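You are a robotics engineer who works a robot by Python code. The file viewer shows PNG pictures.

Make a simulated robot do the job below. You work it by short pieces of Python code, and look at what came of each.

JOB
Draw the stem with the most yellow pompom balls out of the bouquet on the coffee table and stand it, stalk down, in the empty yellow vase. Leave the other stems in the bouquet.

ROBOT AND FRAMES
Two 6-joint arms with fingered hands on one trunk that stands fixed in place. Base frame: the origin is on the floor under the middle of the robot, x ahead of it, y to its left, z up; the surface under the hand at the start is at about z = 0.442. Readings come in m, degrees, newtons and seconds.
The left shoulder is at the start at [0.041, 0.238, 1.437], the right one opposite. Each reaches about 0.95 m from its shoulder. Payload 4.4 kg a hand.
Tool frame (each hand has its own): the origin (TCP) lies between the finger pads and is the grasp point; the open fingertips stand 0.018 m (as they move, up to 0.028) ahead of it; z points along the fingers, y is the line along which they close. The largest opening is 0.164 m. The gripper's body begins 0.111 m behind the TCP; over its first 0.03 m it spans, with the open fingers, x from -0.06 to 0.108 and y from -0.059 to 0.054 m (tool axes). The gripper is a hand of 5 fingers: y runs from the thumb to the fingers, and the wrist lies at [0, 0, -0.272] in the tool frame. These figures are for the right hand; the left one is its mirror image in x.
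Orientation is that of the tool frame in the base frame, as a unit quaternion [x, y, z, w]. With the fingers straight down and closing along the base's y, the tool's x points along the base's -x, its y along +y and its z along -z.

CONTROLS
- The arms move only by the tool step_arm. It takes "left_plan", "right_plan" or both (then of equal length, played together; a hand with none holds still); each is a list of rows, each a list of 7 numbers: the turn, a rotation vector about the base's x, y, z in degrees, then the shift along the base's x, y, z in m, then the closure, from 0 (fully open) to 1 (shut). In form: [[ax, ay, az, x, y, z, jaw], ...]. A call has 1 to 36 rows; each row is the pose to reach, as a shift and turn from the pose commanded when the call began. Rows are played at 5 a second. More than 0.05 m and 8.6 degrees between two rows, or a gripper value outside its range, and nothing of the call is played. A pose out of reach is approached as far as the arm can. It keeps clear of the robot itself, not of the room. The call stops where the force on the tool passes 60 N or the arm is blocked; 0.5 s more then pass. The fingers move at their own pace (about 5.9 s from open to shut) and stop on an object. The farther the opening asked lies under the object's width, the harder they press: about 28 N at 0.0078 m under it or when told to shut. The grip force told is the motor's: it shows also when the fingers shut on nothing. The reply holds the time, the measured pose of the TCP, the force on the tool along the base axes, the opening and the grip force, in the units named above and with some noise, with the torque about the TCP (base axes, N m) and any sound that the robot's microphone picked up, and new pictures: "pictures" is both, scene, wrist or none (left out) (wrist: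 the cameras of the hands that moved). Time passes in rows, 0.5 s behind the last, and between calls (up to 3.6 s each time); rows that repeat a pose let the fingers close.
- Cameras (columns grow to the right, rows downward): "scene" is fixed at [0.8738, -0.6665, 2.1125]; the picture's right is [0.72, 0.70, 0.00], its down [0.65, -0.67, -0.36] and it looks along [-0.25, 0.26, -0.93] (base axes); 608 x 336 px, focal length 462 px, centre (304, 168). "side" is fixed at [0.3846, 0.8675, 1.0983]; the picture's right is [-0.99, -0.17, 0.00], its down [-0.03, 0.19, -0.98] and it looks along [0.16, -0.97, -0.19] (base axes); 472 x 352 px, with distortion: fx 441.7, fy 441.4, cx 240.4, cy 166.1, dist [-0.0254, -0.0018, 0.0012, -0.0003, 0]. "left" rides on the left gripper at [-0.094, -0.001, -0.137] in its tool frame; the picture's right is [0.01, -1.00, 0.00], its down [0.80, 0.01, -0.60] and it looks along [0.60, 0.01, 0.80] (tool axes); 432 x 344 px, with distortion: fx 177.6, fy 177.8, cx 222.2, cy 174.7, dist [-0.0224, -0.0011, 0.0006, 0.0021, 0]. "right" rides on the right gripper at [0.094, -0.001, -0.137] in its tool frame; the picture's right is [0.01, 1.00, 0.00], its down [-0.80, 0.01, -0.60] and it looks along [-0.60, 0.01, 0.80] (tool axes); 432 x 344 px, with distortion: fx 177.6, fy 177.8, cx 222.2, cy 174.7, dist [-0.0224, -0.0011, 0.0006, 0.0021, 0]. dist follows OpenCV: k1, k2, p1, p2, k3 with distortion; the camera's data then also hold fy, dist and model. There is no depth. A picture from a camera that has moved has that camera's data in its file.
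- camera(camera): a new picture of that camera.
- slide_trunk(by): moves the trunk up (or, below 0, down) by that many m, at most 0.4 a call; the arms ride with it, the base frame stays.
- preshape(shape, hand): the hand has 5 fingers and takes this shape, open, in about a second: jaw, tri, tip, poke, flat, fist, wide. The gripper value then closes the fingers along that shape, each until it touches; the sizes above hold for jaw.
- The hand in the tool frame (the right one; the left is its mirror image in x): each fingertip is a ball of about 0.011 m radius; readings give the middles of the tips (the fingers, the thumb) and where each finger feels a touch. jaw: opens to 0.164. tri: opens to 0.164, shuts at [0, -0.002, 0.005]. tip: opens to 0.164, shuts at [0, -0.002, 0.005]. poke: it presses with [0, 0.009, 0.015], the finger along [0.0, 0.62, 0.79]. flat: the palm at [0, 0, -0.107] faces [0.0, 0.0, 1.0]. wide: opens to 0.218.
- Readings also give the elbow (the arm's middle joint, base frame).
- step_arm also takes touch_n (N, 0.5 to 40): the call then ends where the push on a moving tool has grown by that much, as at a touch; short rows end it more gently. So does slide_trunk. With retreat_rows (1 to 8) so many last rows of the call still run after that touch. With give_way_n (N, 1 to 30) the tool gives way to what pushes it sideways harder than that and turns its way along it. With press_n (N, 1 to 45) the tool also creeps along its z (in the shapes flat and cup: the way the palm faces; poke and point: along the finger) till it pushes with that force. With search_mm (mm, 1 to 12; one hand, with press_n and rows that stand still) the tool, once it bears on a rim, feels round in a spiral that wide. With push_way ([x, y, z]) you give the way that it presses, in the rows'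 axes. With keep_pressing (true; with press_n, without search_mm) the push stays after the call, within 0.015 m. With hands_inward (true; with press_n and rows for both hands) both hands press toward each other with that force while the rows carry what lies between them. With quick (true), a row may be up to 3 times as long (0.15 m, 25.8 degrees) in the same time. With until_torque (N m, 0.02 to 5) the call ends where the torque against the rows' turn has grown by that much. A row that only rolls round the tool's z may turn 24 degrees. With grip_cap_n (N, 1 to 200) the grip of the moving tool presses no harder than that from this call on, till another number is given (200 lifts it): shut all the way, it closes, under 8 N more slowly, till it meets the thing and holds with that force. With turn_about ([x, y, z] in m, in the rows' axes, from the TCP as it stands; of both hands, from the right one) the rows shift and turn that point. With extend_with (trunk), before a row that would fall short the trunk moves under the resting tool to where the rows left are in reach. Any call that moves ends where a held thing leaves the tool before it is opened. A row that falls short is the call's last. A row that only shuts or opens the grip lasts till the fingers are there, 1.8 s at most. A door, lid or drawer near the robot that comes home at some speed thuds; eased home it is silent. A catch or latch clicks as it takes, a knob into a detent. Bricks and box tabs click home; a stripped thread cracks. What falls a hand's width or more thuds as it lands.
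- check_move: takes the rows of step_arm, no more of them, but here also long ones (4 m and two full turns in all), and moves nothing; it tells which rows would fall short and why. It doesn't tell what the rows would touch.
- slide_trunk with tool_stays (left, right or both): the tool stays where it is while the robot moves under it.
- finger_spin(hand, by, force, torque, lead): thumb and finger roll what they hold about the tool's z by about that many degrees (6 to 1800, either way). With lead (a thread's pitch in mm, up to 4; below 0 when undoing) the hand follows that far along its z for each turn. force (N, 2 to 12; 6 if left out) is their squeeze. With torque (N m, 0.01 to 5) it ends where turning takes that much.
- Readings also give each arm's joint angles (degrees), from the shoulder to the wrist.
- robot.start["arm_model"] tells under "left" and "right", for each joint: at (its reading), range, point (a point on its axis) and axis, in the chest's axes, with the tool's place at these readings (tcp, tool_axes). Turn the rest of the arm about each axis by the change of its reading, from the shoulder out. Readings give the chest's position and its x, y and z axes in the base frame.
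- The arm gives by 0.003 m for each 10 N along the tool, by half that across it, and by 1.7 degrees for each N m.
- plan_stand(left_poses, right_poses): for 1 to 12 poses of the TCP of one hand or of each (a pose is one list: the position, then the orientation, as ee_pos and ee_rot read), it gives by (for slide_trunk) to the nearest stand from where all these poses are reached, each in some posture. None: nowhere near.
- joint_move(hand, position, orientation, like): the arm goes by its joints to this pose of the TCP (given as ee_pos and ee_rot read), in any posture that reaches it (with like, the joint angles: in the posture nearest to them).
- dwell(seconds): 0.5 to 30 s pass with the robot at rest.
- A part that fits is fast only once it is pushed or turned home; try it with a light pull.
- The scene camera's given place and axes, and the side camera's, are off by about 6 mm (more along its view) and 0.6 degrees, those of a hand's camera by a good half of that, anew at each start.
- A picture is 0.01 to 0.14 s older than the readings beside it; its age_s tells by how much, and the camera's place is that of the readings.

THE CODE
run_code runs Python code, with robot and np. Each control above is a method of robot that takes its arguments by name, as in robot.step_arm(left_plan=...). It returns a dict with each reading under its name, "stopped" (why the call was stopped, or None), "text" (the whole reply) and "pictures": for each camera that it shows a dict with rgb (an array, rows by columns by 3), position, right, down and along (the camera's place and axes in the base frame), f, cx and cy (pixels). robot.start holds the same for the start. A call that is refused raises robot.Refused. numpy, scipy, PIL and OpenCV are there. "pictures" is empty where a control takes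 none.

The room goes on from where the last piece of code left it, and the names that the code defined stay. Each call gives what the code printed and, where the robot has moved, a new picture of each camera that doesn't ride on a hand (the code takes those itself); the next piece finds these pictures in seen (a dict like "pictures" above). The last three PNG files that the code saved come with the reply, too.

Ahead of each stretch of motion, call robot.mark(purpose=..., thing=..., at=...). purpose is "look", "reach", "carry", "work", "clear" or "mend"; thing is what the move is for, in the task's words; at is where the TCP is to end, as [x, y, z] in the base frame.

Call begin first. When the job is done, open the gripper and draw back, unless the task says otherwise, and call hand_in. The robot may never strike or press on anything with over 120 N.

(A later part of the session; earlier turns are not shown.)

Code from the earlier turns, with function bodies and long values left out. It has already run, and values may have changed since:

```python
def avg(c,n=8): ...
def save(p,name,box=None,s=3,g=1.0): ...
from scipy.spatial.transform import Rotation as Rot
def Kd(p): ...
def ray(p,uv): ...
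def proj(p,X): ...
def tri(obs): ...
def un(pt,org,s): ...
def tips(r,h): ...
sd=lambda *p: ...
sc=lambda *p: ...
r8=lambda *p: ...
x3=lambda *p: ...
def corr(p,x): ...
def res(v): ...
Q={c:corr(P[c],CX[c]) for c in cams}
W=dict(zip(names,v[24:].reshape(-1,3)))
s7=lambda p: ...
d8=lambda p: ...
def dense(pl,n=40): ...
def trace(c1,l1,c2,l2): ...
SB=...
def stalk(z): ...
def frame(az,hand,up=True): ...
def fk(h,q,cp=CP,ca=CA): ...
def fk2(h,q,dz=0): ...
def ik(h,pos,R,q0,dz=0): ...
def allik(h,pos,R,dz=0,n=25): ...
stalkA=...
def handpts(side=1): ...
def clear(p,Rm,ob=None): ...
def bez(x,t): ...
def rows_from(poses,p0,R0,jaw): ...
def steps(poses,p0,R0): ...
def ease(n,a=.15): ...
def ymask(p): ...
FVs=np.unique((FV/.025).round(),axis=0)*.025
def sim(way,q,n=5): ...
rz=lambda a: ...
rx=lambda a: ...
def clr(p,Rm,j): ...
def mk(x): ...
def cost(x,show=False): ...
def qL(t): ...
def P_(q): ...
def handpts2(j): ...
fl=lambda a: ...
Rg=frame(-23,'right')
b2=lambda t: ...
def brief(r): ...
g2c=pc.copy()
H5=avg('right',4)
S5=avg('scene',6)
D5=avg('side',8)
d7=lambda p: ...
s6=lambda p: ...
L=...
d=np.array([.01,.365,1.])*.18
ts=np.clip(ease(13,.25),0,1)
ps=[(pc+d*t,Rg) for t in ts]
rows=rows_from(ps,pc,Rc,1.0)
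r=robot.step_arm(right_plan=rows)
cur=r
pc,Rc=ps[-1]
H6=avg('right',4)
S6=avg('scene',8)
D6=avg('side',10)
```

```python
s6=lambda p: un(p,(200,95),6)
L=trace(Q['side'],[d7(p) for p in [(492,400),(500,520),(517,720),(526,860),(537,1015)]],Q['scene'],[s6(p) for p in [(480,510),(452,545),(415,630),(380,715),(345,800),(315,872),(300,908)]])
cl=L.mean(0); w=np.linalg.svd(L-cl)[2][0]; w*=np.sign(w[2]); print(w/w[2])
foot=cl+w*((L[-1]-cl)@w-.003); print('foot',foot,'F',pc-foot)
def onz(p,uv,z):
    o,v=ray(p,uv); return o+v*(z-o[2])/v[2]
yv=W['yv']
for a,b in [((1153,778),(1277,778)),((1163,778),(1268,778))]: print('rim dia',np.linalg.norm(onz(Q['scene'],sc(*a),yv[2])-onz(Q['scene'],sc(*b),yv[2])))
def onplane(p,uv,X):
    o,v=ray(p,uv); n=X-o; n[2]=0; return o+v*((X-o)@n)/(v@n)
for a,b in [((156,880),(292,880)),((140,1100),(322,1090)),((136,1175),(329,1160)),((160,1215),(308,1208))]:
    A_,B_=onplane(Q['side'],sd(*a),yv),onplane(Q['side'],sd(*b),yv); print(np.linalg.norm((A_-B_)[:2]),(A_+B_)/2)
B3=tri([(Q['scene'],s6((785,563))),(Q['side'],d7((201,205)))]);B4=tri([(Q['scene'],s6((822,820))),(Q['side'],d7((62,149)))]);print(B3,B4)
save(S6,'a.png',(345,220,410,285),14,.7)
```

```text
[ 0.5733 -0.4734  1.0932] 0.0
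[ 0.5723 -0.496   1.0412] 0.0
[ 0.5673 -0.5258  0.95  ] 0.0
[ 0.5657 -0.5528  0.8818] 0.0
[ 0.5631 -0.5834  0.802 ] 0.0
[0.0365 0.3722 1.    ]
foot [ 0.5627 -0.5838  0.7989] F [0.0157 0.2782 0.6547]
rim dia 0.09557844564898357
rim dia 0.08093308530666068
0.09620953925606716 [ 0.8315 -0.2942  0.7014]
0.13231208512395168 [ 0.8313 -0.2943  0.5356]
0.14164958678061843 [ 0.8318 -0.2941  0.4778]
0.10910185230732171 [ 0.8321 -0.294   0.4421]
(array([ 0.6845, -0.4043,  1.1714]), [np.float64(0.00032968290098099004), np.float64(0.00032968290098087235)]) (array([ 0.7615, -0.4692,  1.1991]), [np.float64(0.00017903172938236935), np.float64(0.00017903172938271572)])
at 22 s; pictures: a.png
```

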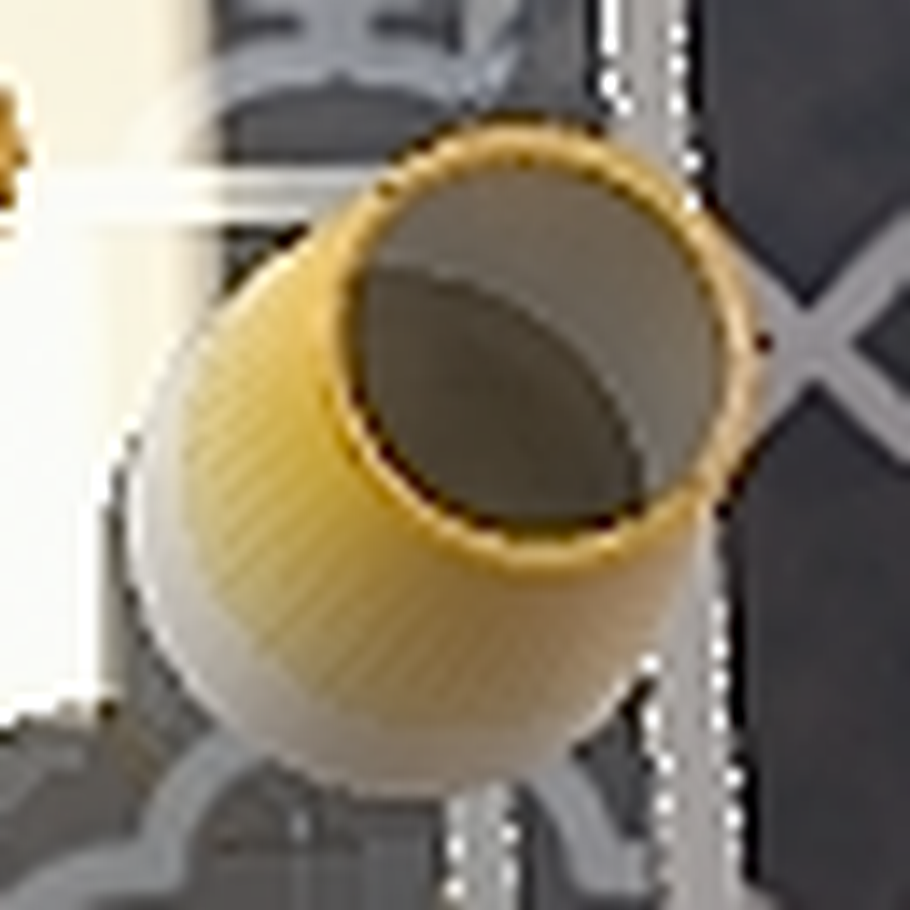

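```python
yc=np.array([.832,-.294,0])
for z in [.45,.46,.47]: print(z,[round(float(np.linalg.norm((onz(Q['scene'],un(p,(345,220),14),z)-yc)[:2])),4) for p in [(365,265),(450,283),(530,325),(600,395),(642,465),(650,510)]])
F=pc-foot; pT=pc.copy(); lift=pc-g2c
stemP=np.vstack([dense([foot,L[0]],10),dense(stalkA+lift,3)])-pT; stemB=np.array([W['A%d'%i]+lift for i in range(1,11)])-pT
SP=np.vstack([stemP,stemB]); SR=np.r_[np.full(len(stemP),.003),np.full(10,.02)]
Bst=dense(np.vstack([[.58,-.585,.75],SB,[.735,-.44,1.215]]),4)
O2=np.vstack([Bst,[W['B1'],W['B2'],B3[0],B4[0]],[p for p in FVs if p[2]<.98 and p[0]<.5 and p[1]<-.48]]); O2r=np.r_[np.full(len(Bst),.003),np.full(len(O2)-len(Bst),.02)]
def sclr(p,R): return (np.linalg.norm((p+R.apply(SP))[:,None]-O2[None],axis=2)-SR[:,None]-O2r[None]).min()
def Rr_(yaw,up): return rz(yaw)*rx(up)
def place(yaw,up,footz,rimoff):
    R=Rr_(yaw,up); ww=R.apply(w); ww=ww/ww[2]; h=ww*[1,1,0]; h/=np.linalg.norm(h)
    f=yc+[0,0,.702]+h*rimoff+ww*(footz-.702); return f+R.apply(F),R,f
pO,RO,fO=place(14,11,.735,0.0); print(pO,fO)
def carry(t):
    c=pT+[.05,.08,0]; p=(1-t)**2*pT+2*t*(1-t)*c+t*t*pO
    return p,Rr_(14*t,11*(1-(1-t)**2))
q=np.array(cur['right_joint angles'])
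for t in np.linspace(0,1,11):
    p,R=carry(t); q,e=ik('right',p,R*Rg,q); print(p,p-R.apply(F),q.round(),round(e,3),round(sclr(p,R),3))
for a in [(15,11,.68,0),(17,10,.62,.005),(20,8,.56,.012),(24,6,.51,.02),(28,4,.475,.027),(30,2,.457,.032)]:
    p,R,f=place(*a); q,e=ik('right',p,R*Rg,q); print(a,p,round(np.linalg.norm((f-yc)[:2]),3),q.round(),round(e,3))
ts=np.clip(ease(20,.25),0,1); psC=[(lambda c:(c[0],c[1]*Rg))(carry(t)) for t in ts]
print(steps(psC,pc,Rc))
print(robot.check_move(right_plan=rows_from(psC+[(lambda c:(c[0],c[1]*Rg))(place(*a)) for a in [(17,10,.62,.005),(20,8,.56,.012),(24,6,.51,.02),(30,2,.457,.032)]],pc,Rc,1))['text'])
```

```text
0.45 [0.0702, 0.0687, 0.0682, 0.0684, 0.0701, 0.0694]
0.46 [0.0681, 0.0663, 0.0656, 0.0659, 0.0679, 0.0674]
0.47 [0.0661, 0.0638, 0.063, 0.0634, 0.0657, 0.0655]
[ 0.8112 -0.1408  1.4308] [ 0.8318 -0.2884  0.735 ]
[ 0.5784 -0.3056  1.4537] [ 0.5627 -0.5838  0.7989] [ 17.   5.   0. 133. 143.  49. -83.] 0.0 0.029
[ 0.5898 -0.2896  1.4534] [ 0.5802 -0.544   0.789 ] [ 19.   2.   0. 131. 143.  48. -84.] 0.0 0.015
[ 0.6037 -0.2734  1.4528] [ 0.5994 -0.5063  0.7804] [ 21.  -1.   0. 129. 142.  47. -84.] 0.0 0.029
[ 0.6204 -0.2572  1.4516] [ 0.6203 -0.4707  0.7728] [ 23.  -4.   0. 126. 141.  46. -84.] 0.0 0.049
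[ 0.6397 -0.2409  1.45  ] [ 0.6431 -0.4373  0.7661] [ 25.  -5.   0. 123. 141.  45. -82.] 0.0 0.06
[ 0.6616 -0.2244  1.448 ] [ 0.6681 -0.4064  0.7601] [ 27.  -6.   0. 118. 140.  44. -79.] 0.0 0.079
[ 0.6862 -0.2079  1.4454] [ 0.6954 -0.3779  0.7545] [ 30.  -6.   0. 113. 138.  43. -76.] 0.0 0.103
[ 0.7135 -0.1913  1.4425] [ 0.7252 -0.3518  0.7493] [ 33.  -6.   0. 108. 137.  41. -72.] 0.0 0.13
[ 0.7434 -0.1745  1.439 ] [ 0.7578 -0.3282  0.7444] [ 37.  -5.   0. 101. 135.  39. -67.] 0.0 0.154
[ 0.776  -0.1577  1.4351] [ 0.7932 -0.3071  0.7396] [ 40.  -4.   0.  93. 132.  37. -62.] 0.0 0.181
[ 0.8112 -0.1408  1.4308] [ 0.8318 -0.2884  0.735 ] [ 45.  -3.   0.  84. 128.  34. -54.] 0.0 0.212
(15, 11, 0.68, 0) [ 0.8091 -0.1505  1.3758] 0.004 [ 40.  -3.   0.  83. 122.  28. -47.] 0.0
(17, 10, 0.62, 0.005) [ 0.8013 -0.1464  1.3131] 0.01 [ 34.  -5.   0.  80. 109.  21. -34.] 0.0
(20, 8, 0.56, 0.012) [ 0.7875 -0.1346  1.2471] 0.02 [29. -6.  0. 75. 78. 15. -4.] 0.0
(24, 6, 0.51, 0.02) [ 0.77   -0.126   1.1902] 0.03 [25. -6.  0. 71. 37. 15. 37.] 0.0
(28, 4, 0.475, 0.027) [ 0.7516 -0.1195  1.1475] 0.04 [22. -5.  0. 67. 10. 19. 63.] 0.0
(30, 2, 0.457, 0.032) [ 0.7382 -0.1109  1.121 ] 0.05 [20. -5.  0. 63.  1. 25. 71.] 0.0
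(np.float64(0.023766689333066533), np.float64(1.4992637455450348))
every row is in reach
right fingertips at the last pose, as now bent (base frame): [[0.73, -0.109, 1.165], [0.74, -0.116, 1.138], [0.749, -0.123, 1.113], [0.758, -0.13, 1.086], [0.74, -0.097, 1.118]]
at 22 s; pictures: scene, side
```

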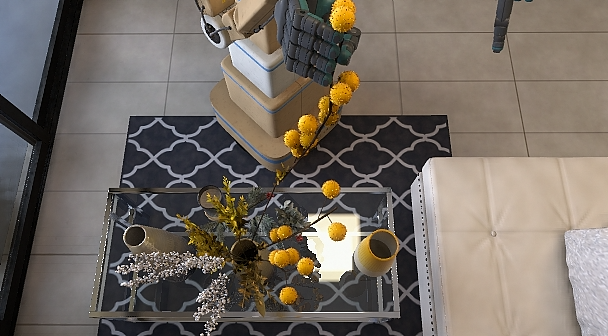

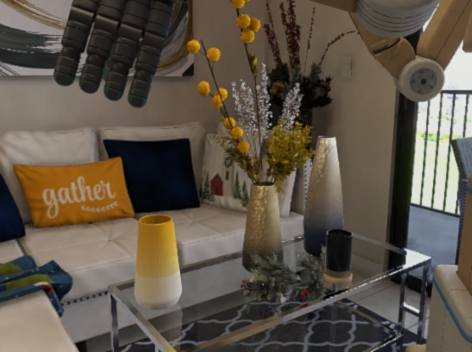

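```python
pO,RO,fO=place(16,15,.735,0.0); print(pO,fO)
def carry(t):
    c=pT+[-.005,.04,0.005]; p=(1-t)**2*pT+2*t*(1-t)*c+t*t*pO
    return p,Rr_(16*(3*t*t-2*t**3),15*(1-(1-t)**2.))
q=np.array(cur['right_joint angles'])
for t in np.linspace(0,1,11):
    p,R=carry(t); q,e=ik('right',p,R*Rg,q); print(p,p-R.apply(F),q.round(),round(e,3),round(sclr(p,R),3))
print(min(sclr(*carry(t)) for t in np.linspace(0,1,101)))
INS=[(16,15,.68,0),(16,15,.62,.0),(17,14,.56,.003),(20,12,.51,.008),(27,8,.48,.017),(35,3,.467,.027),(42,-.5,.457,.035)]
for a in INS:
    p,R,f=place(*a); q,e=ik('right',p,R*Rg,q); print(a,p,round(np.linalg.norm((f-yc)[:2]),3),q.round(),round(e,3))
p=p-.15*(R*Rg).as_matrix()[:,2];q,e=ik('right',p,R*Rg,q); print('back',p,q.round())
ts=np.clip(ease(20,.25),0,1); psC=[(lambda c:(c[0],c[1]*Rg))(carry(t)) for t in ts]
print(steps(psC,pc,Rc))
print(robot.check_move(right_plan=rows_from(psC+[(lambda c:(c[0],c[1]*Rg))(place(*a)) for a in INS]+[(p,R*Rg)],pc,Rc,1))['text'])
```

```text
[ 0.82   -0.1909  1.4394] [ 0.8322 -0.2907  0.735 ]
[ 0.5784 -0.3056  1.4537] [ 0.5627 -0.5838  0.7989] [ 17.   5.   0. 133. 143.  49. -83.] 0.0 0.029
[ 0.5799 -0.2973  1.4544] [ 0.5661 -0.5427  0.7867] [ 19.   2.   0. 133. 142.  50. -84.] 0.0 0.028
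[ 0.5865 -0.2882  1.4547] [ 0.577  -0.504   0.7767] [ 20.   0.   0. 132. 143.  51. -83.] 0.0 0.04
[ 0.5981 -0.2785  1.4545] [ 0.5937 -0.4677  0.7686] [ 21.  -0.   0. 131. 144.  51. -82.] 0.0 0.06
[ 0.6147 -0.2681  1.4538] [ 0.6152 -0.434   0.7618] [ 23.   0.   0. 128. 145.  51. -80.] 0.0 0.06
[ 0.6363 -0.2569  1.4526] [ 0.6409 -0.4029  0.7562] [ 25.   1.   0. 125. 147.  51. -78.] 0.0 0.068
[ 0.663  -0.2451  1.4509] [ 0.6707 -0.3746  0.7513] [ 28.   2.   0. 120. 149.  50. -75.] 0.0 0.083
[ 0.6947 -0.2326  1.4488] [ 0.7045 -0.3491  0.7469] [ 31.   3.   0. 115. 150.  47. -72.] 0.0 0.104
[ 0.7314 -0.2194  1.4462] [ 0.7426 -0.3266  0.7428] [ 35.   4.   0. 107. 149.  44. -69.] 0.0 0.124
[ 0.7732 -0.2055  1.443 ] [ 0.7851 -0.3071  0.7389] [ 39.   4.   0.  98. 147.  40. -64.] 0.0 0.152
[ 0.82   -0.1909  1.4394] [ 0.8322 -0.2907  0.735 ] [ 45.   5.   0.  86. 142.  36. -57.] 0.0 0.188
0.02545003349675517
(16, 15, 0.68, 0) [ 0.8196 -0.1964  1.3844] 0.002 [ 40.   3.   0.  83. 135.  30. -50.] 0.0
(16, 15, 0.62, 0.0) [ 0.8192 -0.2025  1.3244] 0.008 [ 36.   2.   0.  79. 123.  24. -37.] 0.0
(17, 14, 0.56, 0.003) [ 0.8144 -0.1964  1.2626] 0.014 [ 33.   1.   0.  74. 100.  19. -15.] 0.0
(20, 12, 0.51, 0.008) [ 0.8028 -0.1818  1.2083] 0.021 [29. -0.  0. 69. 68. 16. 15.] 0.0
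(27, 8, 0.48, 0.017) [ 0.7723 -0.1535  1.1671] 0.032 [24. -1.  0. 69. 23. 15. 57.] 0.0
(35, 3, 0.467, 0.027) [ 0.7277 -0.1269  1.1354] 0.047 [ 18.  -1.   0.  70. -15.  21.  91.] 0.0
(42, -0.5, 0.457, 0.035) [ 0.6889 -0.1199  1.1093] 0.059 [ 13.   1.   0.  70. -29.  30. 104.] 0.0
back [ 0.5545 -0.1666  1.0616] [ -7.   2.   0.  84. -32.  38. 108.]
(np.float64(0.027750734762754855), np.float64(1.9477335749784317))
every row is in reach
right fingertips at the last pose, as now bent (base frame): [[0.545, -0.165, 1.105], [0.557, -0.171, 1.079], [0.567, -0.177, 1.054], [0.579, -0.183, 1.028], [0.553, -0.153, 1.058]]
at 22 s; pictures: scene, side
```

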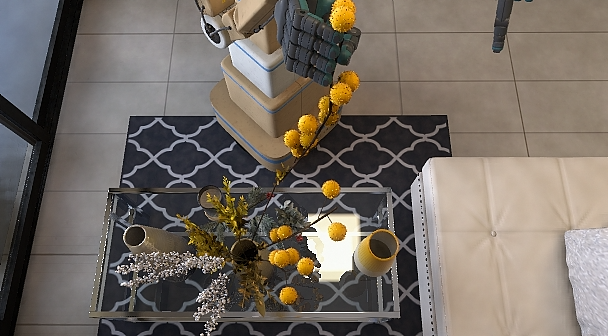

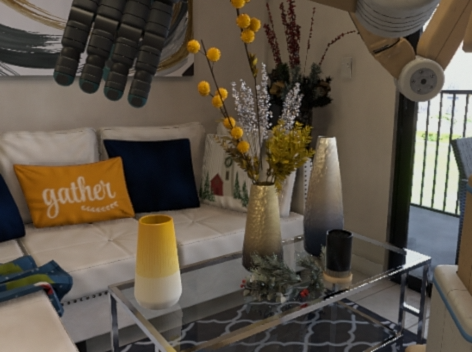

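```python
ts=np.clip(ease(22,.3),0,1); psC=[(lambda c:(c[0],c[1]*Rg))(carry(t)) for t in ts]
robot.mark(purpose='carry',thing='stem with the most yellow pompom balls, to the empty yellow vase',at=fl(pO))
r=robot.step_arm(right_plan=rows_from(psC,pc,Rc,1)); brief(r); cur=r; pc,Rc=psC[-1]
H7=avg('right',4); save(H7,'a.png',(120,20,340,260),3,.8)
S7=avg('scene',8); D7=avg('side',10)
save(S7,'b.png',(340,170,490,290),8,.7); save(D7,'c.png',(100,80,220,250),7,.7)
X=np.array([fO,fO+RO.apply(w)*.15,fO+RO.apply(w)*.3]); print((proj(Q['scene'],X)+.5-[340,170])*8,(proj(Q['side'],X)+.5-[100,80])*7)
```

```text
time: 27.1
right_ee_pos: [0.8207, -0.1931, 1.4392]
right_ee_rot: [0.628, -0.034, 0.771, 0.098]
right_contact_force: [0.1, -0.3, -0.3]
right_wrist_torque: [0.04, 0.02, -0.02]
right_grip_width: 0.0013
right_finger_force: 19.6
right_shape: tri
right_fingertips: [[0.0431, 0.0105, 0.0063], [0.0144, 0.0101, 0.0052], [-0.0141, 0.0105, 0.0062], [-0.043, 0.0102, 0.006], [0.0003, -0.0143, 0.003]]
right_touch: [[0.0456, 0.0005, 0.0064], [0.0135, 0.0001, 0.0059], [-0.0145, 0.0013, 0.0064], [-0.0415, 0.0012, 0.0068], [0.0009, -0.0029, 0.0056]]
right_joint angles: [44.6, 5.8, 0.0, 86.8, 144.2, 35.9, -57.1]
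right_elbow: [0.3024, -0.2406, 1.1926]
right joints allow a turn about the tool's z of: [230.0, -110.0]
[[363.9983 570.0012]
 [464.4854 450.5329]
 [589.3419 302.092 ]] [[385.3836 903.7512]
 [357.7492 549.9852]
 [328.577  170.9764]]
at 27 s; pictures: scene, side, a.png, b.png, c.png
```

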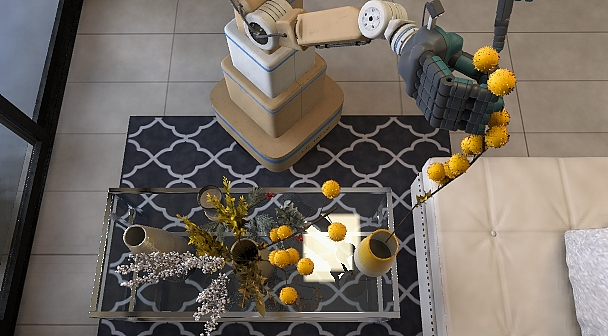

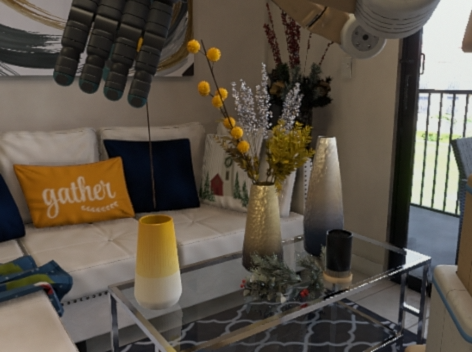

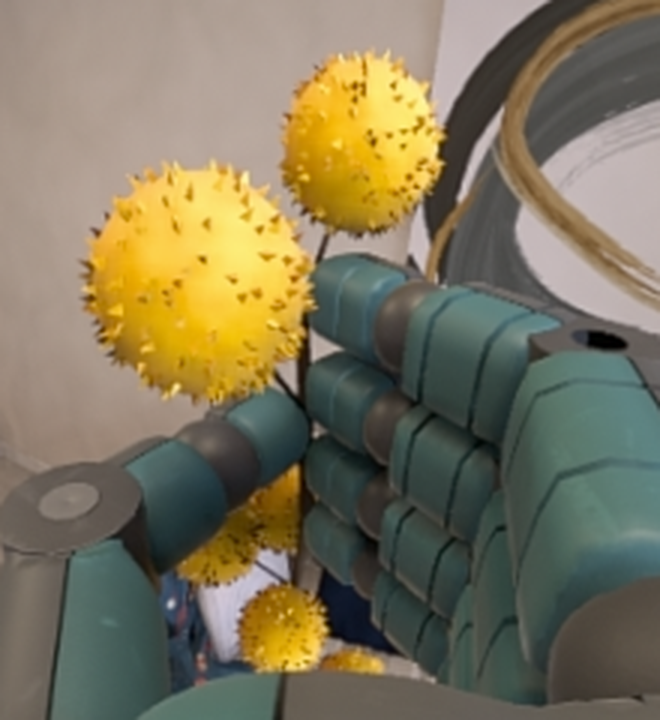

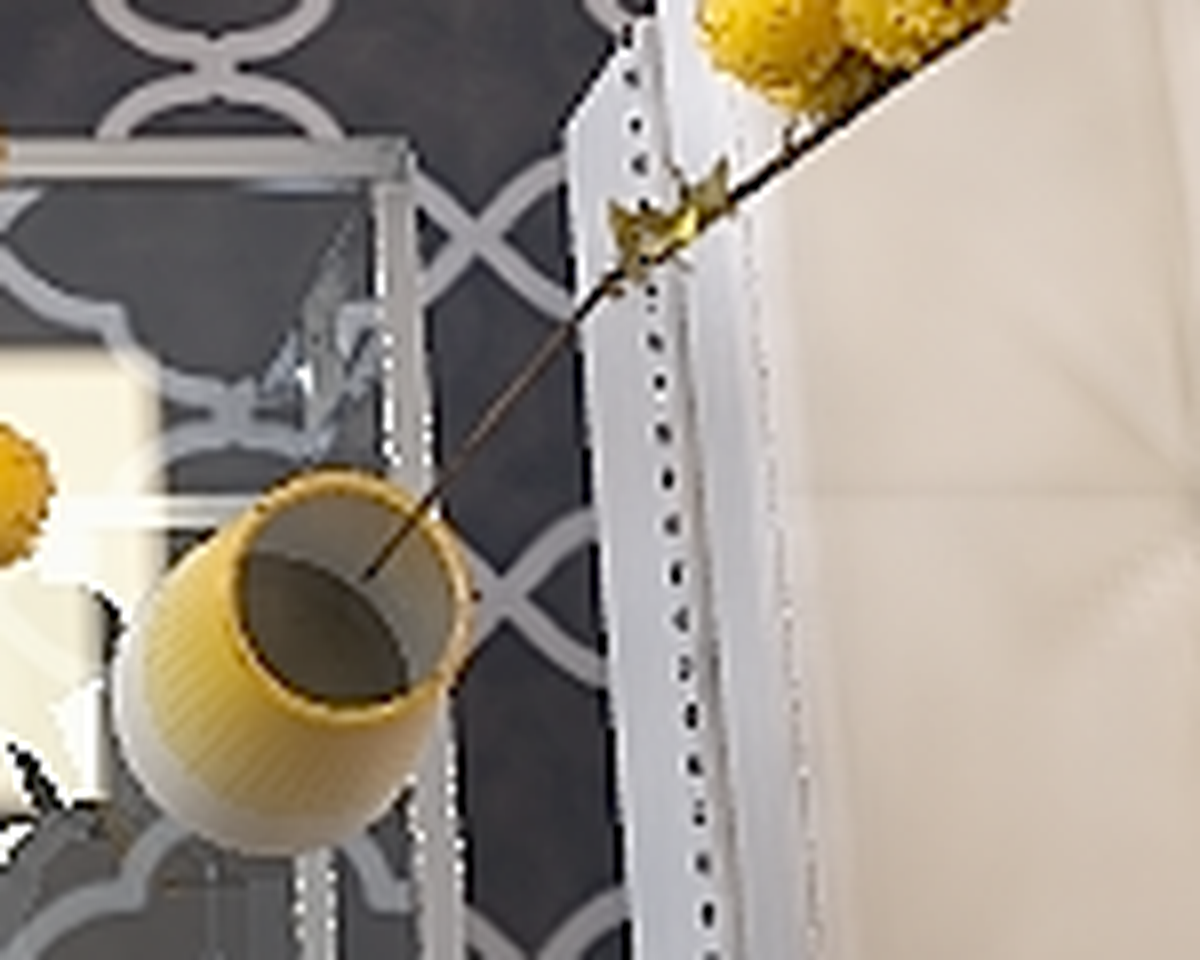

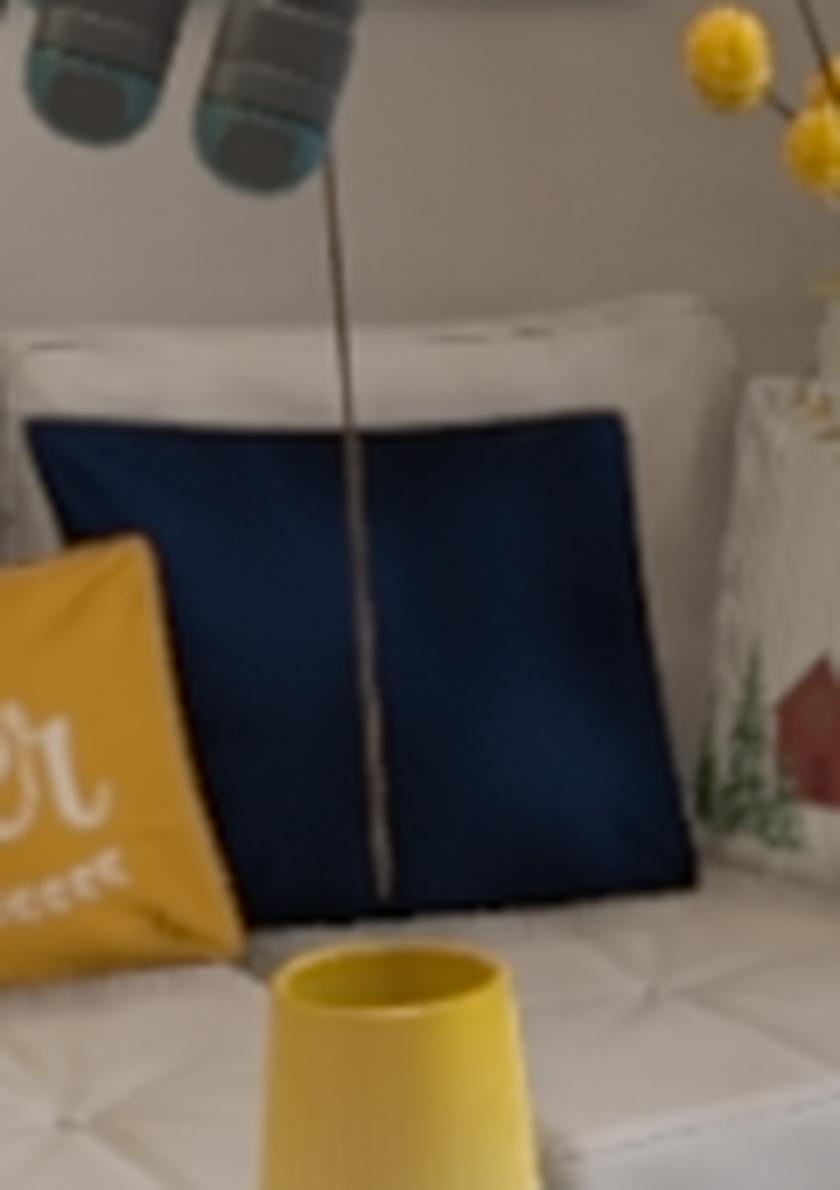

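```python
from scipy.interpolate import PchipInterpolator
K_=np.array([(16,15,.735,0),(16,15,.62,.0),(17,14,.56,.003),(20,12,.515,.008),(27,8,.487,.017),(36,2,.472,.028)])
sp=PchipInterpolator([0,.33,.51,.67,.83,1],K_)
ts=np.clip(ease(22,.2),0,1); psI=[]; q=np.array(cur['right_joint angles'])
for t in ts:
    p,R,f=place(*sp(t)); psI.append((p,R*Rg)); qn,e=ik('right',p,R*Rg,q); print(p,round(np.linalg.norm((f-yc)[:2]),3),(qn-q).round(),qn[5].round()); q=qn
rows=rows_from(psI,pc,Rc,1); ck=robot.check_move(right_plan=rows)['text']; print(ck)
if ck.startswith('every'):
    robot.mark(purpose='carry',thing='stem with the most yellow pompom balls, into the yellow vase',at=fl(psI[-1][0]))
    r=robot.step_arm(right_plan=rows); brief(r); cur=r; pc,Rc=psI[-1]
    H8=avg('right',4); save(H8,'a.png',(120,20,340,260),3,.8)
    S8=avg('scene',8); D8=avg('side',10)
    save(S8,'b.png',(335,170,425,290),10,.7); save(D8,'c.png',(110,30,250,250),5,.7)
    X=np.array([f+R.apply(w)*s for s in [0,.1,.242,.3]]); print(X,(proj(Q['scene'],X)+.5-[335,170])*10,(proj(Q['side'],X)+.5-[110,30])*5)
```

```text
[ 0.82   -0.1911  1.4371] 0.003 [ 0. -1.  0. -1. -2. -0.  1.] 35.0
[ 0.8199 -0.1918  1.4302] 0.002 [-1. -0.  0. -0. -1. -1.  1.] 35.0
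[ 0.8199 -0.193   1.4188] 0.001 [-1. -0.  0. -0. -1. -1.  1.] 34.0
[ 0.8197 -0.1946  1.4028] 0.0 [-1. -0.  0. -1. -2. -2.  2.] 32.0
[ 0.8196 -0.1966  1.383 ] 0.002 [-2. -0.  0. -1. -3. -2.  3.] 30.0
[ 0.8195 -0.1986  1.3633] 0.004 [-1. -0.  0. -1. -3. -2.  4.] 28.0
[ 0.8193 -0.2005  1.3438] 0.006 [-1. -0.  0. -1. -4. -2.  4.] 26.0
[ 0.8192 -0.2025  1.3245] 0.008 [-1. -0.  0. -2. -5. -2.  5.] 24.0
[ 0.8185 -0.2026  1.3048] 0.01 [-1. -0.  0. -2. -6. -2.  6.] 22.0
[ 0.8169 -0.2002  1.2849] 0.012 [-1. -1.  0. -2. -7. -2.  7.] 21.0
[ 0.8148 -0.197   1.2658] 0.013 [-1. -1.  0. -2. -8. -1.  8.] 19.0
[ 0.8122 -0.1932  1.2474] 0.015 [-1. -0.  0. -2. -9. -1.  9.] 18.0
[ 0.8081 -0.1878  1.2293] 0.018 [ -1.  -0.   0.  -2. -10.  -1.  10.] 17.0
[ 0.8027 -0.181   1.2132] 0.02 [ -1.  -0.   0.  -1. -11.  -1.  10.] 16.0
[ 0.7945 -0.1719  1.1987] 0.023 [ -2.  -0.   0.  -0. -13.  -1.  12.] 14.0
[ 0.7829 -0.161   1.1846] 0.027 [ -2.  -0.   0.   0. -17.  -1.  16.] 13.0
[ 0.7693 -0.15    1.1719] 0.032 [ -2.  -0.   0.   1. -19.   0.  18.] 14.0
[ 0.7539 -0.1392  1.1594] 0.037 [ -2.  -0.   0.   1. -18.   2.  16.] 15.0
[ 0.7397 -0.1308  1.1492] 0.042 [ -2.  -0.   0.   0. -12.   2.  10.] 17.0
[ 0.7286 -0.1251  1.1419] 0.046 [-1.  0.  0.  0. -7.  2.  6.] 19.0
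[ 0.7215 -0.1219  1.1375] 0.048 [-1.  0.  0.  0. -4.  1.  3.] 21.0
[ 0.7191 -0.1208  1.136 ] 0.049 [-0.  0.  0.  0. -1.  0.  1.] 21.0
every row is in reach
right fingertips at the last pose, as now bent (base frame): [[0.711, -0.12, 1.18], [0.721, -0.126, 1.153], [0.731, -0.132, 1.128], [0.741, -0.138, 1.101], [0.72, -0.107, 1.133]]
time: 32.5
right_ee_pos: [0.7193, -0.1218, 1.1375]
right_ee_rot: [0.573, 0.145, 0.806, 0.027]
right_contact_force: [-0.3, -0.4, 0.6]
right_wrist_torque: [0.03, -0.01, 0.03]
right_grip_width: 0.0009
right_finger_force: 19.8
right_shape: tri
right_fingertips: [[0.0431, 0.0105, 0.0063], [0.0144, 0.0101, 0.0052], [-0.0141, 0.0105, 0.0062], [-0.043, 0.0102, 0.006], [0.0003, -0.0143, 0.003]]
right_touch: [[0.0447, 0.0028, 0.0085], [0.0133, -0.0001, 0.0055], [-0.015, 0.0013, 0.0057], [-0.0424, 0.0007, 0.0074], [0.0008, -0.0031, 0.0061]]
right_joint angles: [16.1, -1.2, 0.0, 72.3, -19.1, 21.0, 94.7]
right_elbow: [0.1477, -0.2282, 1.0946]
right joints allow a turn about the tool's z of: [80.0, -260.0]
[[ 0.8564 -0.3365  0.472 ]
 [ 0.8406 -0.309   0.5668]
 [ 0.8182 -0.2699  0.7015]
 [ 0.809  -0.2539  0.7565]] [[ 352.6936 1006.8692]
 [ 408.4569  872.2783]
 [ 498.039   656.0622]
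 [ 538.7288  557.8529]] [[ 228.1201 1282.8265]
 [ 231.8078 1158.1356]
 [ 237.6655  964.4204]
 [ 240.2957  879.057 ]]
at 33 s; pictures: scene, side, a.png, b.png, c.png
```

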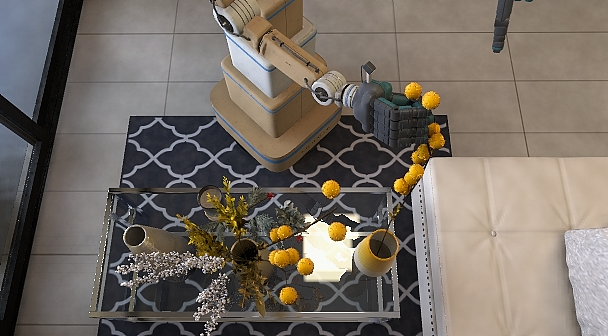

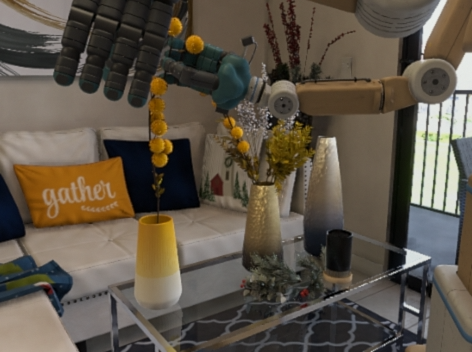

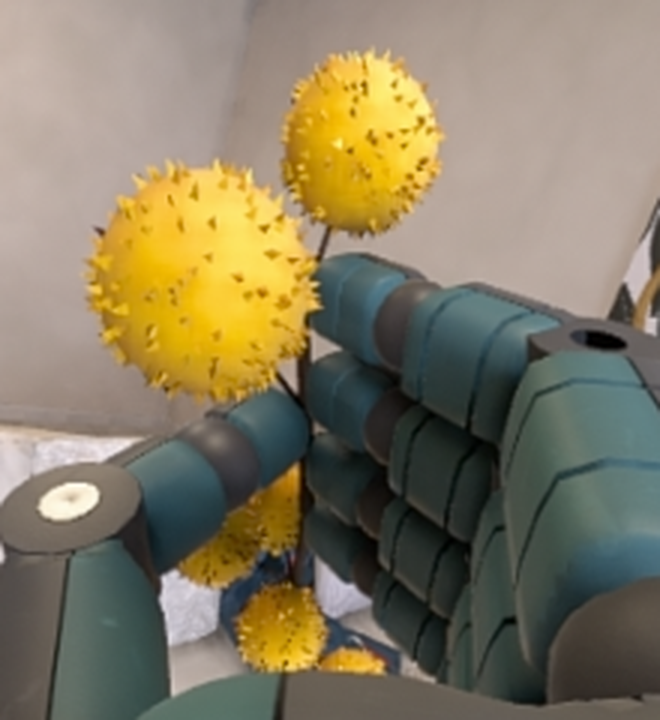

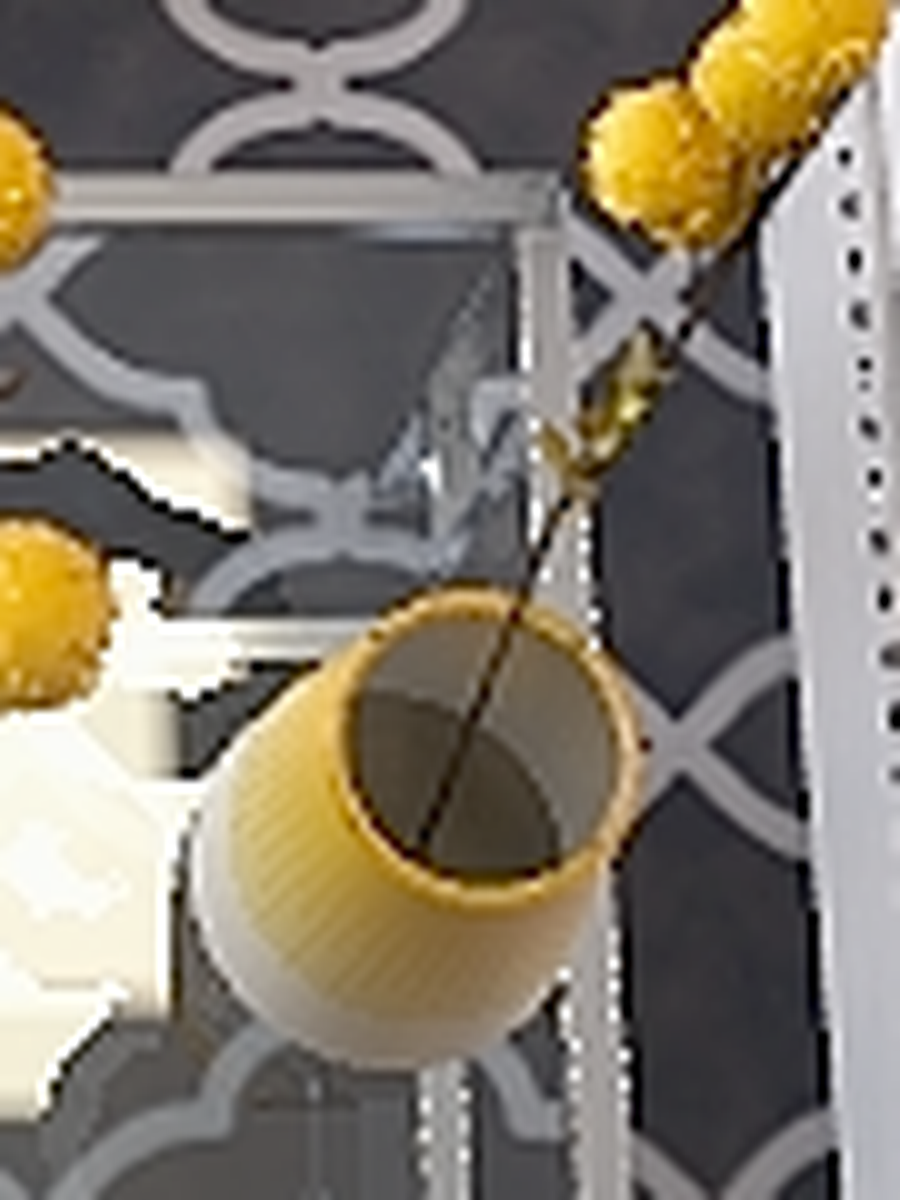

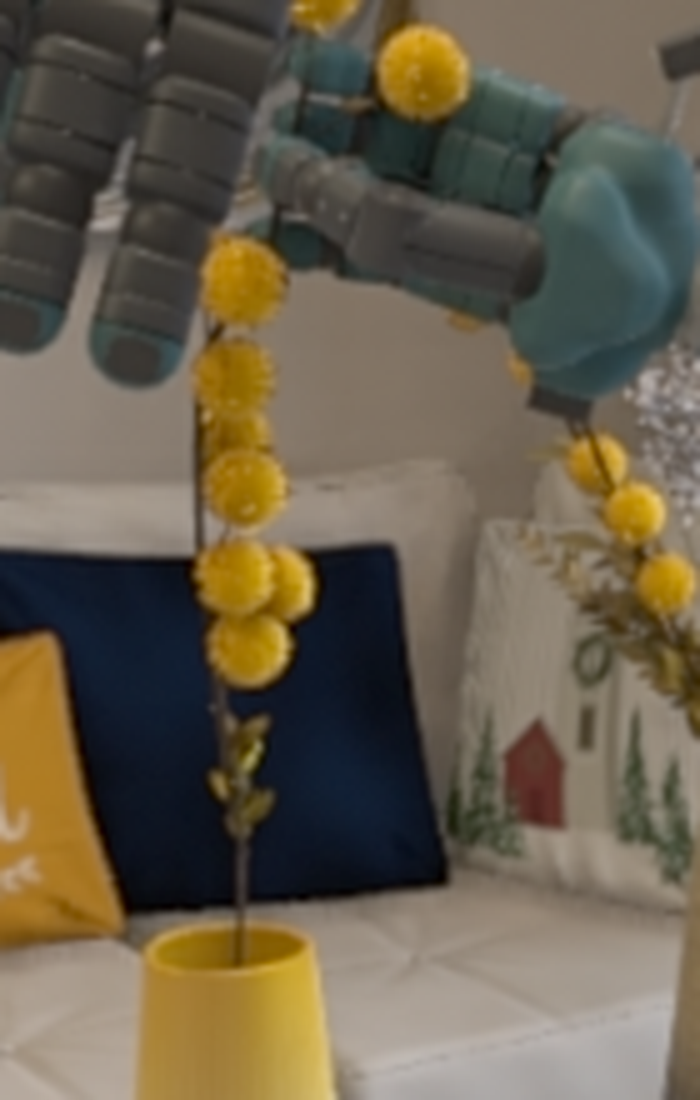

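```python
a0=np.array((36,2,.472,.028)); a1=np.array((38,-.7,.450,.0365))
ts=np.linspace(0,1,11)[1:]; psF=[]
for t in ts:
    a=a0+(a1-a0)*np.array([1-(1-t)**2,1-(1-t)**2,t,1-(1-t)**2]); p,R,f=place(*a); psF.append((p,R*Rg)); print(p,f[2].round(3),round(np.linalg.norm((f-yc)[:2]),3))
robot.mark(purpose='carry',thing='stem with the most yellow pompom balls, stood in the yellow vase',at=fl(psF[-1][0]))
r=robot.step_arm(right_plan=rows_from(psF,pc,Rc,1),touch_n=2.0); brief(r); cur=r; print(r['stopped'])
pm,Rm=np.array(r['right_ee_pos']),Rot.from_quat(r['right_ee_rot']); fe=pm-(Rm*Rg.inv()).apply(F); print('foot',fe,np.linalg.norm((fe-yc)[:2]))
H9=avg('right',4); save(H9,'a.png',(120,20,340,260),3,.8)
S9=avg('scene',8); D9=avg('side',10)
save(S9,'b.png',(335,170,425,290),10,.7); save(D9,'c.png',(110,30,250,250),5,.7)
```

```text
[ 0.7153 -0.1179  1.1315] 0.47 0.05
[ 0.7119 -0.1155  1.1272] 0.468 0.052
[ 0.709  -0.1136  1.1231] 0.465 0.053
[ 0.7065 -0.112   1.1192] 0.463 0.055
[ 0.7045 -0.1109  1.1156] 0.461 0.056
[ 0.7029 -0.1101  1.1122] 0.459 0.057
[ 0.7018 -0.1097  1.1091] 0.457 0.058
[ 0.7011 -0.1096  1.1062] 0.454 0.059
[ 0.7009 -0.1098  1.1036] 0.452 0.06
[ 0.7012 -0.1104  1.1013] 0.45 0.061
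time: 34.8
right_ee_pos: [0.7041, -0.1117, 1.114]
right_ee_rot: [0.561, 0.164, 0.811, 0.027]
right_contact_force: [1.0, 0.8, -1.0]
right_wrist_torque: [0.07, 0.01, 0.01]
right_grip_width: 0.0005
right_finger_force: 28.1
right_shape: tri
right_fingertips: [[0.0431, 0.0105, 0.0063], [0.0144, 0.0101, 0.0052], [-0.0141, 0.0105, 0.0062], [-0.043, 0.0102, 0.006], [0.0003, -0.0143, 0.003]]
right_touch: [[0.0452, 0.0018, 0.0085], [0.0136, -0.0004, 0.0069], [-0.0152, 0.0014, 0.0064], [-0.0412, 0.0011, 0.0068], [0.0005, -0.0038, 0.0062]]
right_joint angles: [14.8, -1.6, 0.0, 69.2, -20.7, 26.8, 93.8]
right_elbow: [0.14, -0.2275, 1.0915]
right joints allow a turn about the tool's z of: [80.0, -260.0]
stopped in row 8 (right hand): the force on the tool changed by as much as was asked; the commanded pose now lies on the row's line, as far along as the tool got
stopped in row 8 (right hand): the force on the tool changed by as much as was asked; the commanded pose now lies on the row's line, as far along as the tool got
foot [ 0.8621 -0.3433  0.46  ] 0.05771132926621786
at 35 s; pictures: scene, side, a.png, b.png, c.png
```

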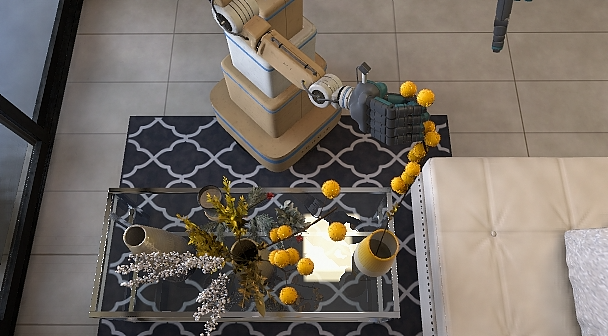

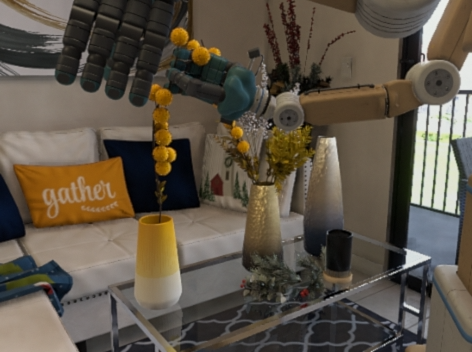

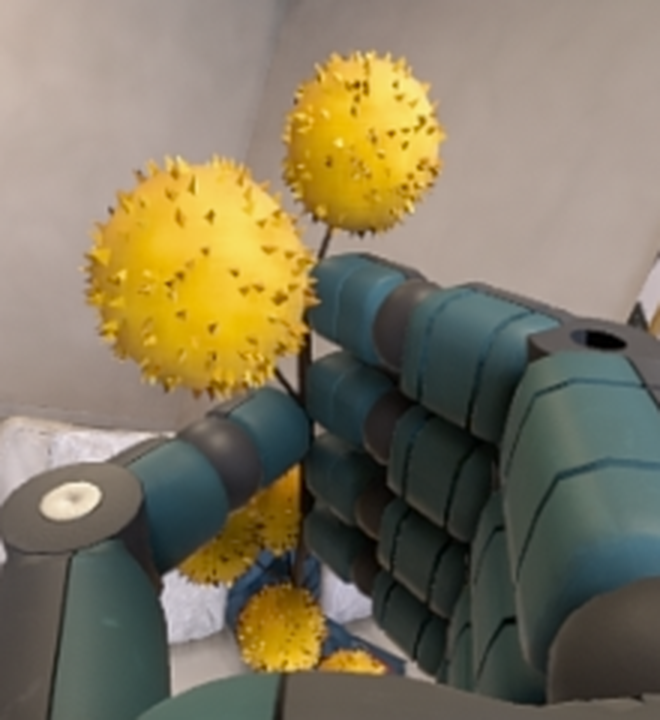

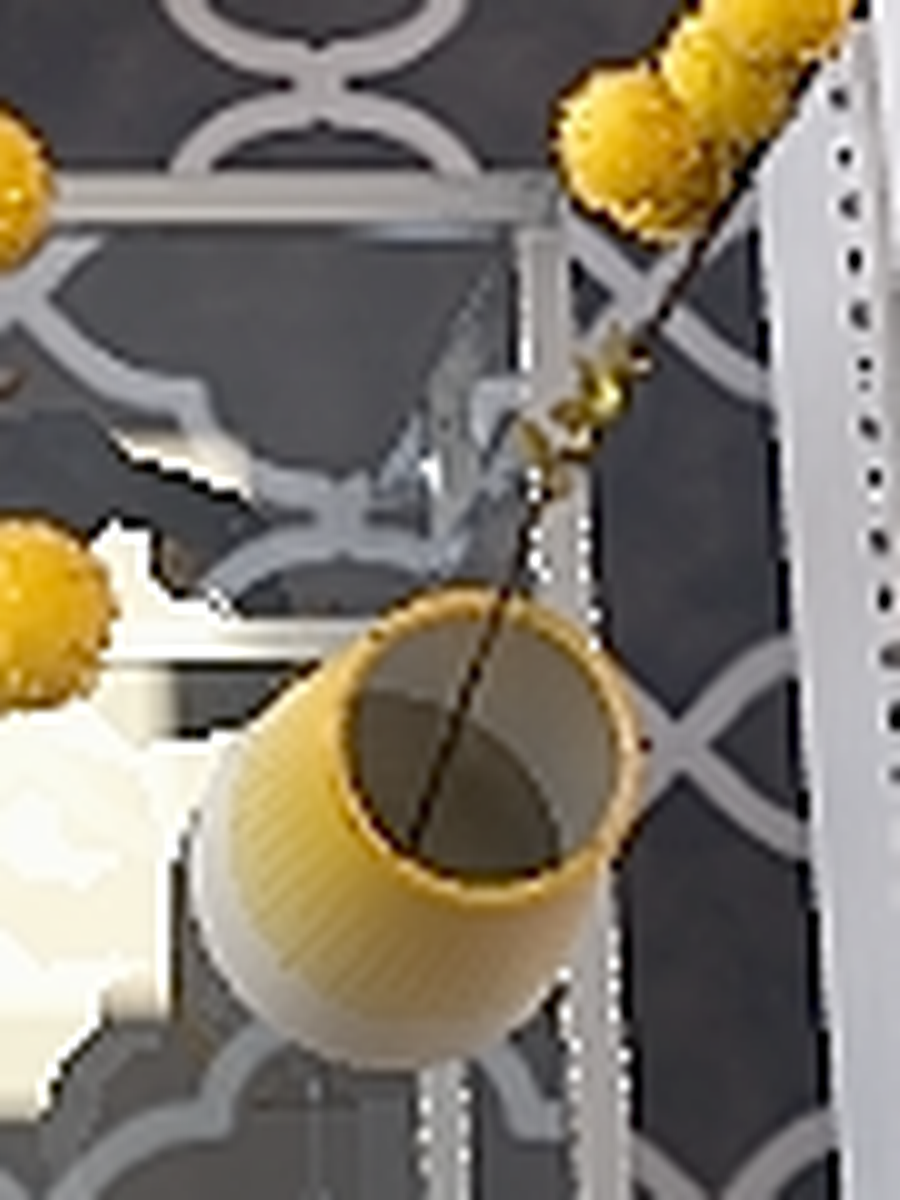

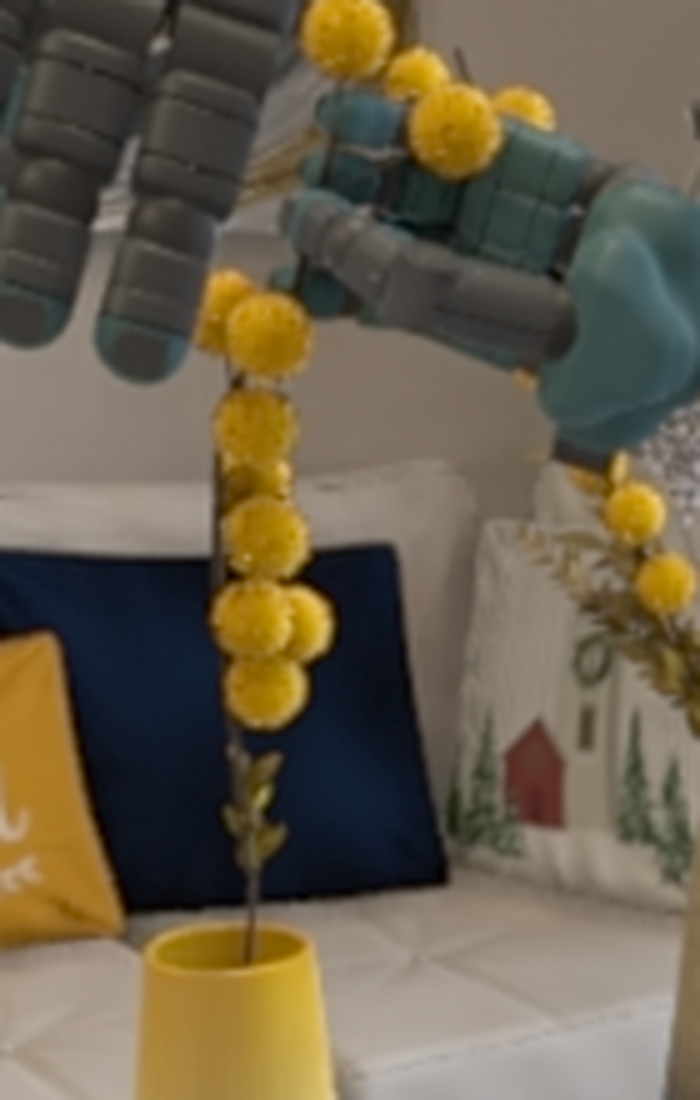

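```python
robot.mark(purpose='clear',thing='stem with the most yellow pompom balls',at=fl(pm))
r=robot.step_arm(right_plan=[[0,0,0,0,0,0,float(j)] for j in np.linspace(.97,.45,17)]); brief(r); cur=r
H10=avg('right',4); save(H10,'a.png',None,3,.8)
S10=avg('scene',6); D10=avg('side',6)
save(S10,'b.png',(325,60,465,290),5,.7); save(D10,'c.png',(110,10,270,250),5,.7)
```

```text
time: 42.0
right_ee_pos: [0.7053, -0.1103, 1.1141]
right_ee_rot: [0.558, 0.169, 0.812, 0.024]
right_contact_force: [0.3, 0.4, -0.2]
right_mean force: [0.05, -0.01, -0.03]
right_wrist_torque: [-0.02, -0.02, 0.0]
right_grip_width: 0.0884
right_finger_force: 0.0
right_shape: tri
right_fingertips: [[0.0424, 0.056, 0.0058], [0.0138, 0.0557, 0.0066], [-0.0137, 0.0558, 0.0059], [-0.0431, 0.0551, 0.0057], [0.0003, -0.0586, 0.0032]]
right_joint angles: [14.9, -1.4, 0.0, 69.0, -21.4, 27.2, 94.5]
right_elbow: [0.1401, -0.2297, 1.0893]
right joints allow a turn about the tool's z of: [80.0, -260.0]
at 42 s; pictures: scene, side, a.png, b.png, c.png
```

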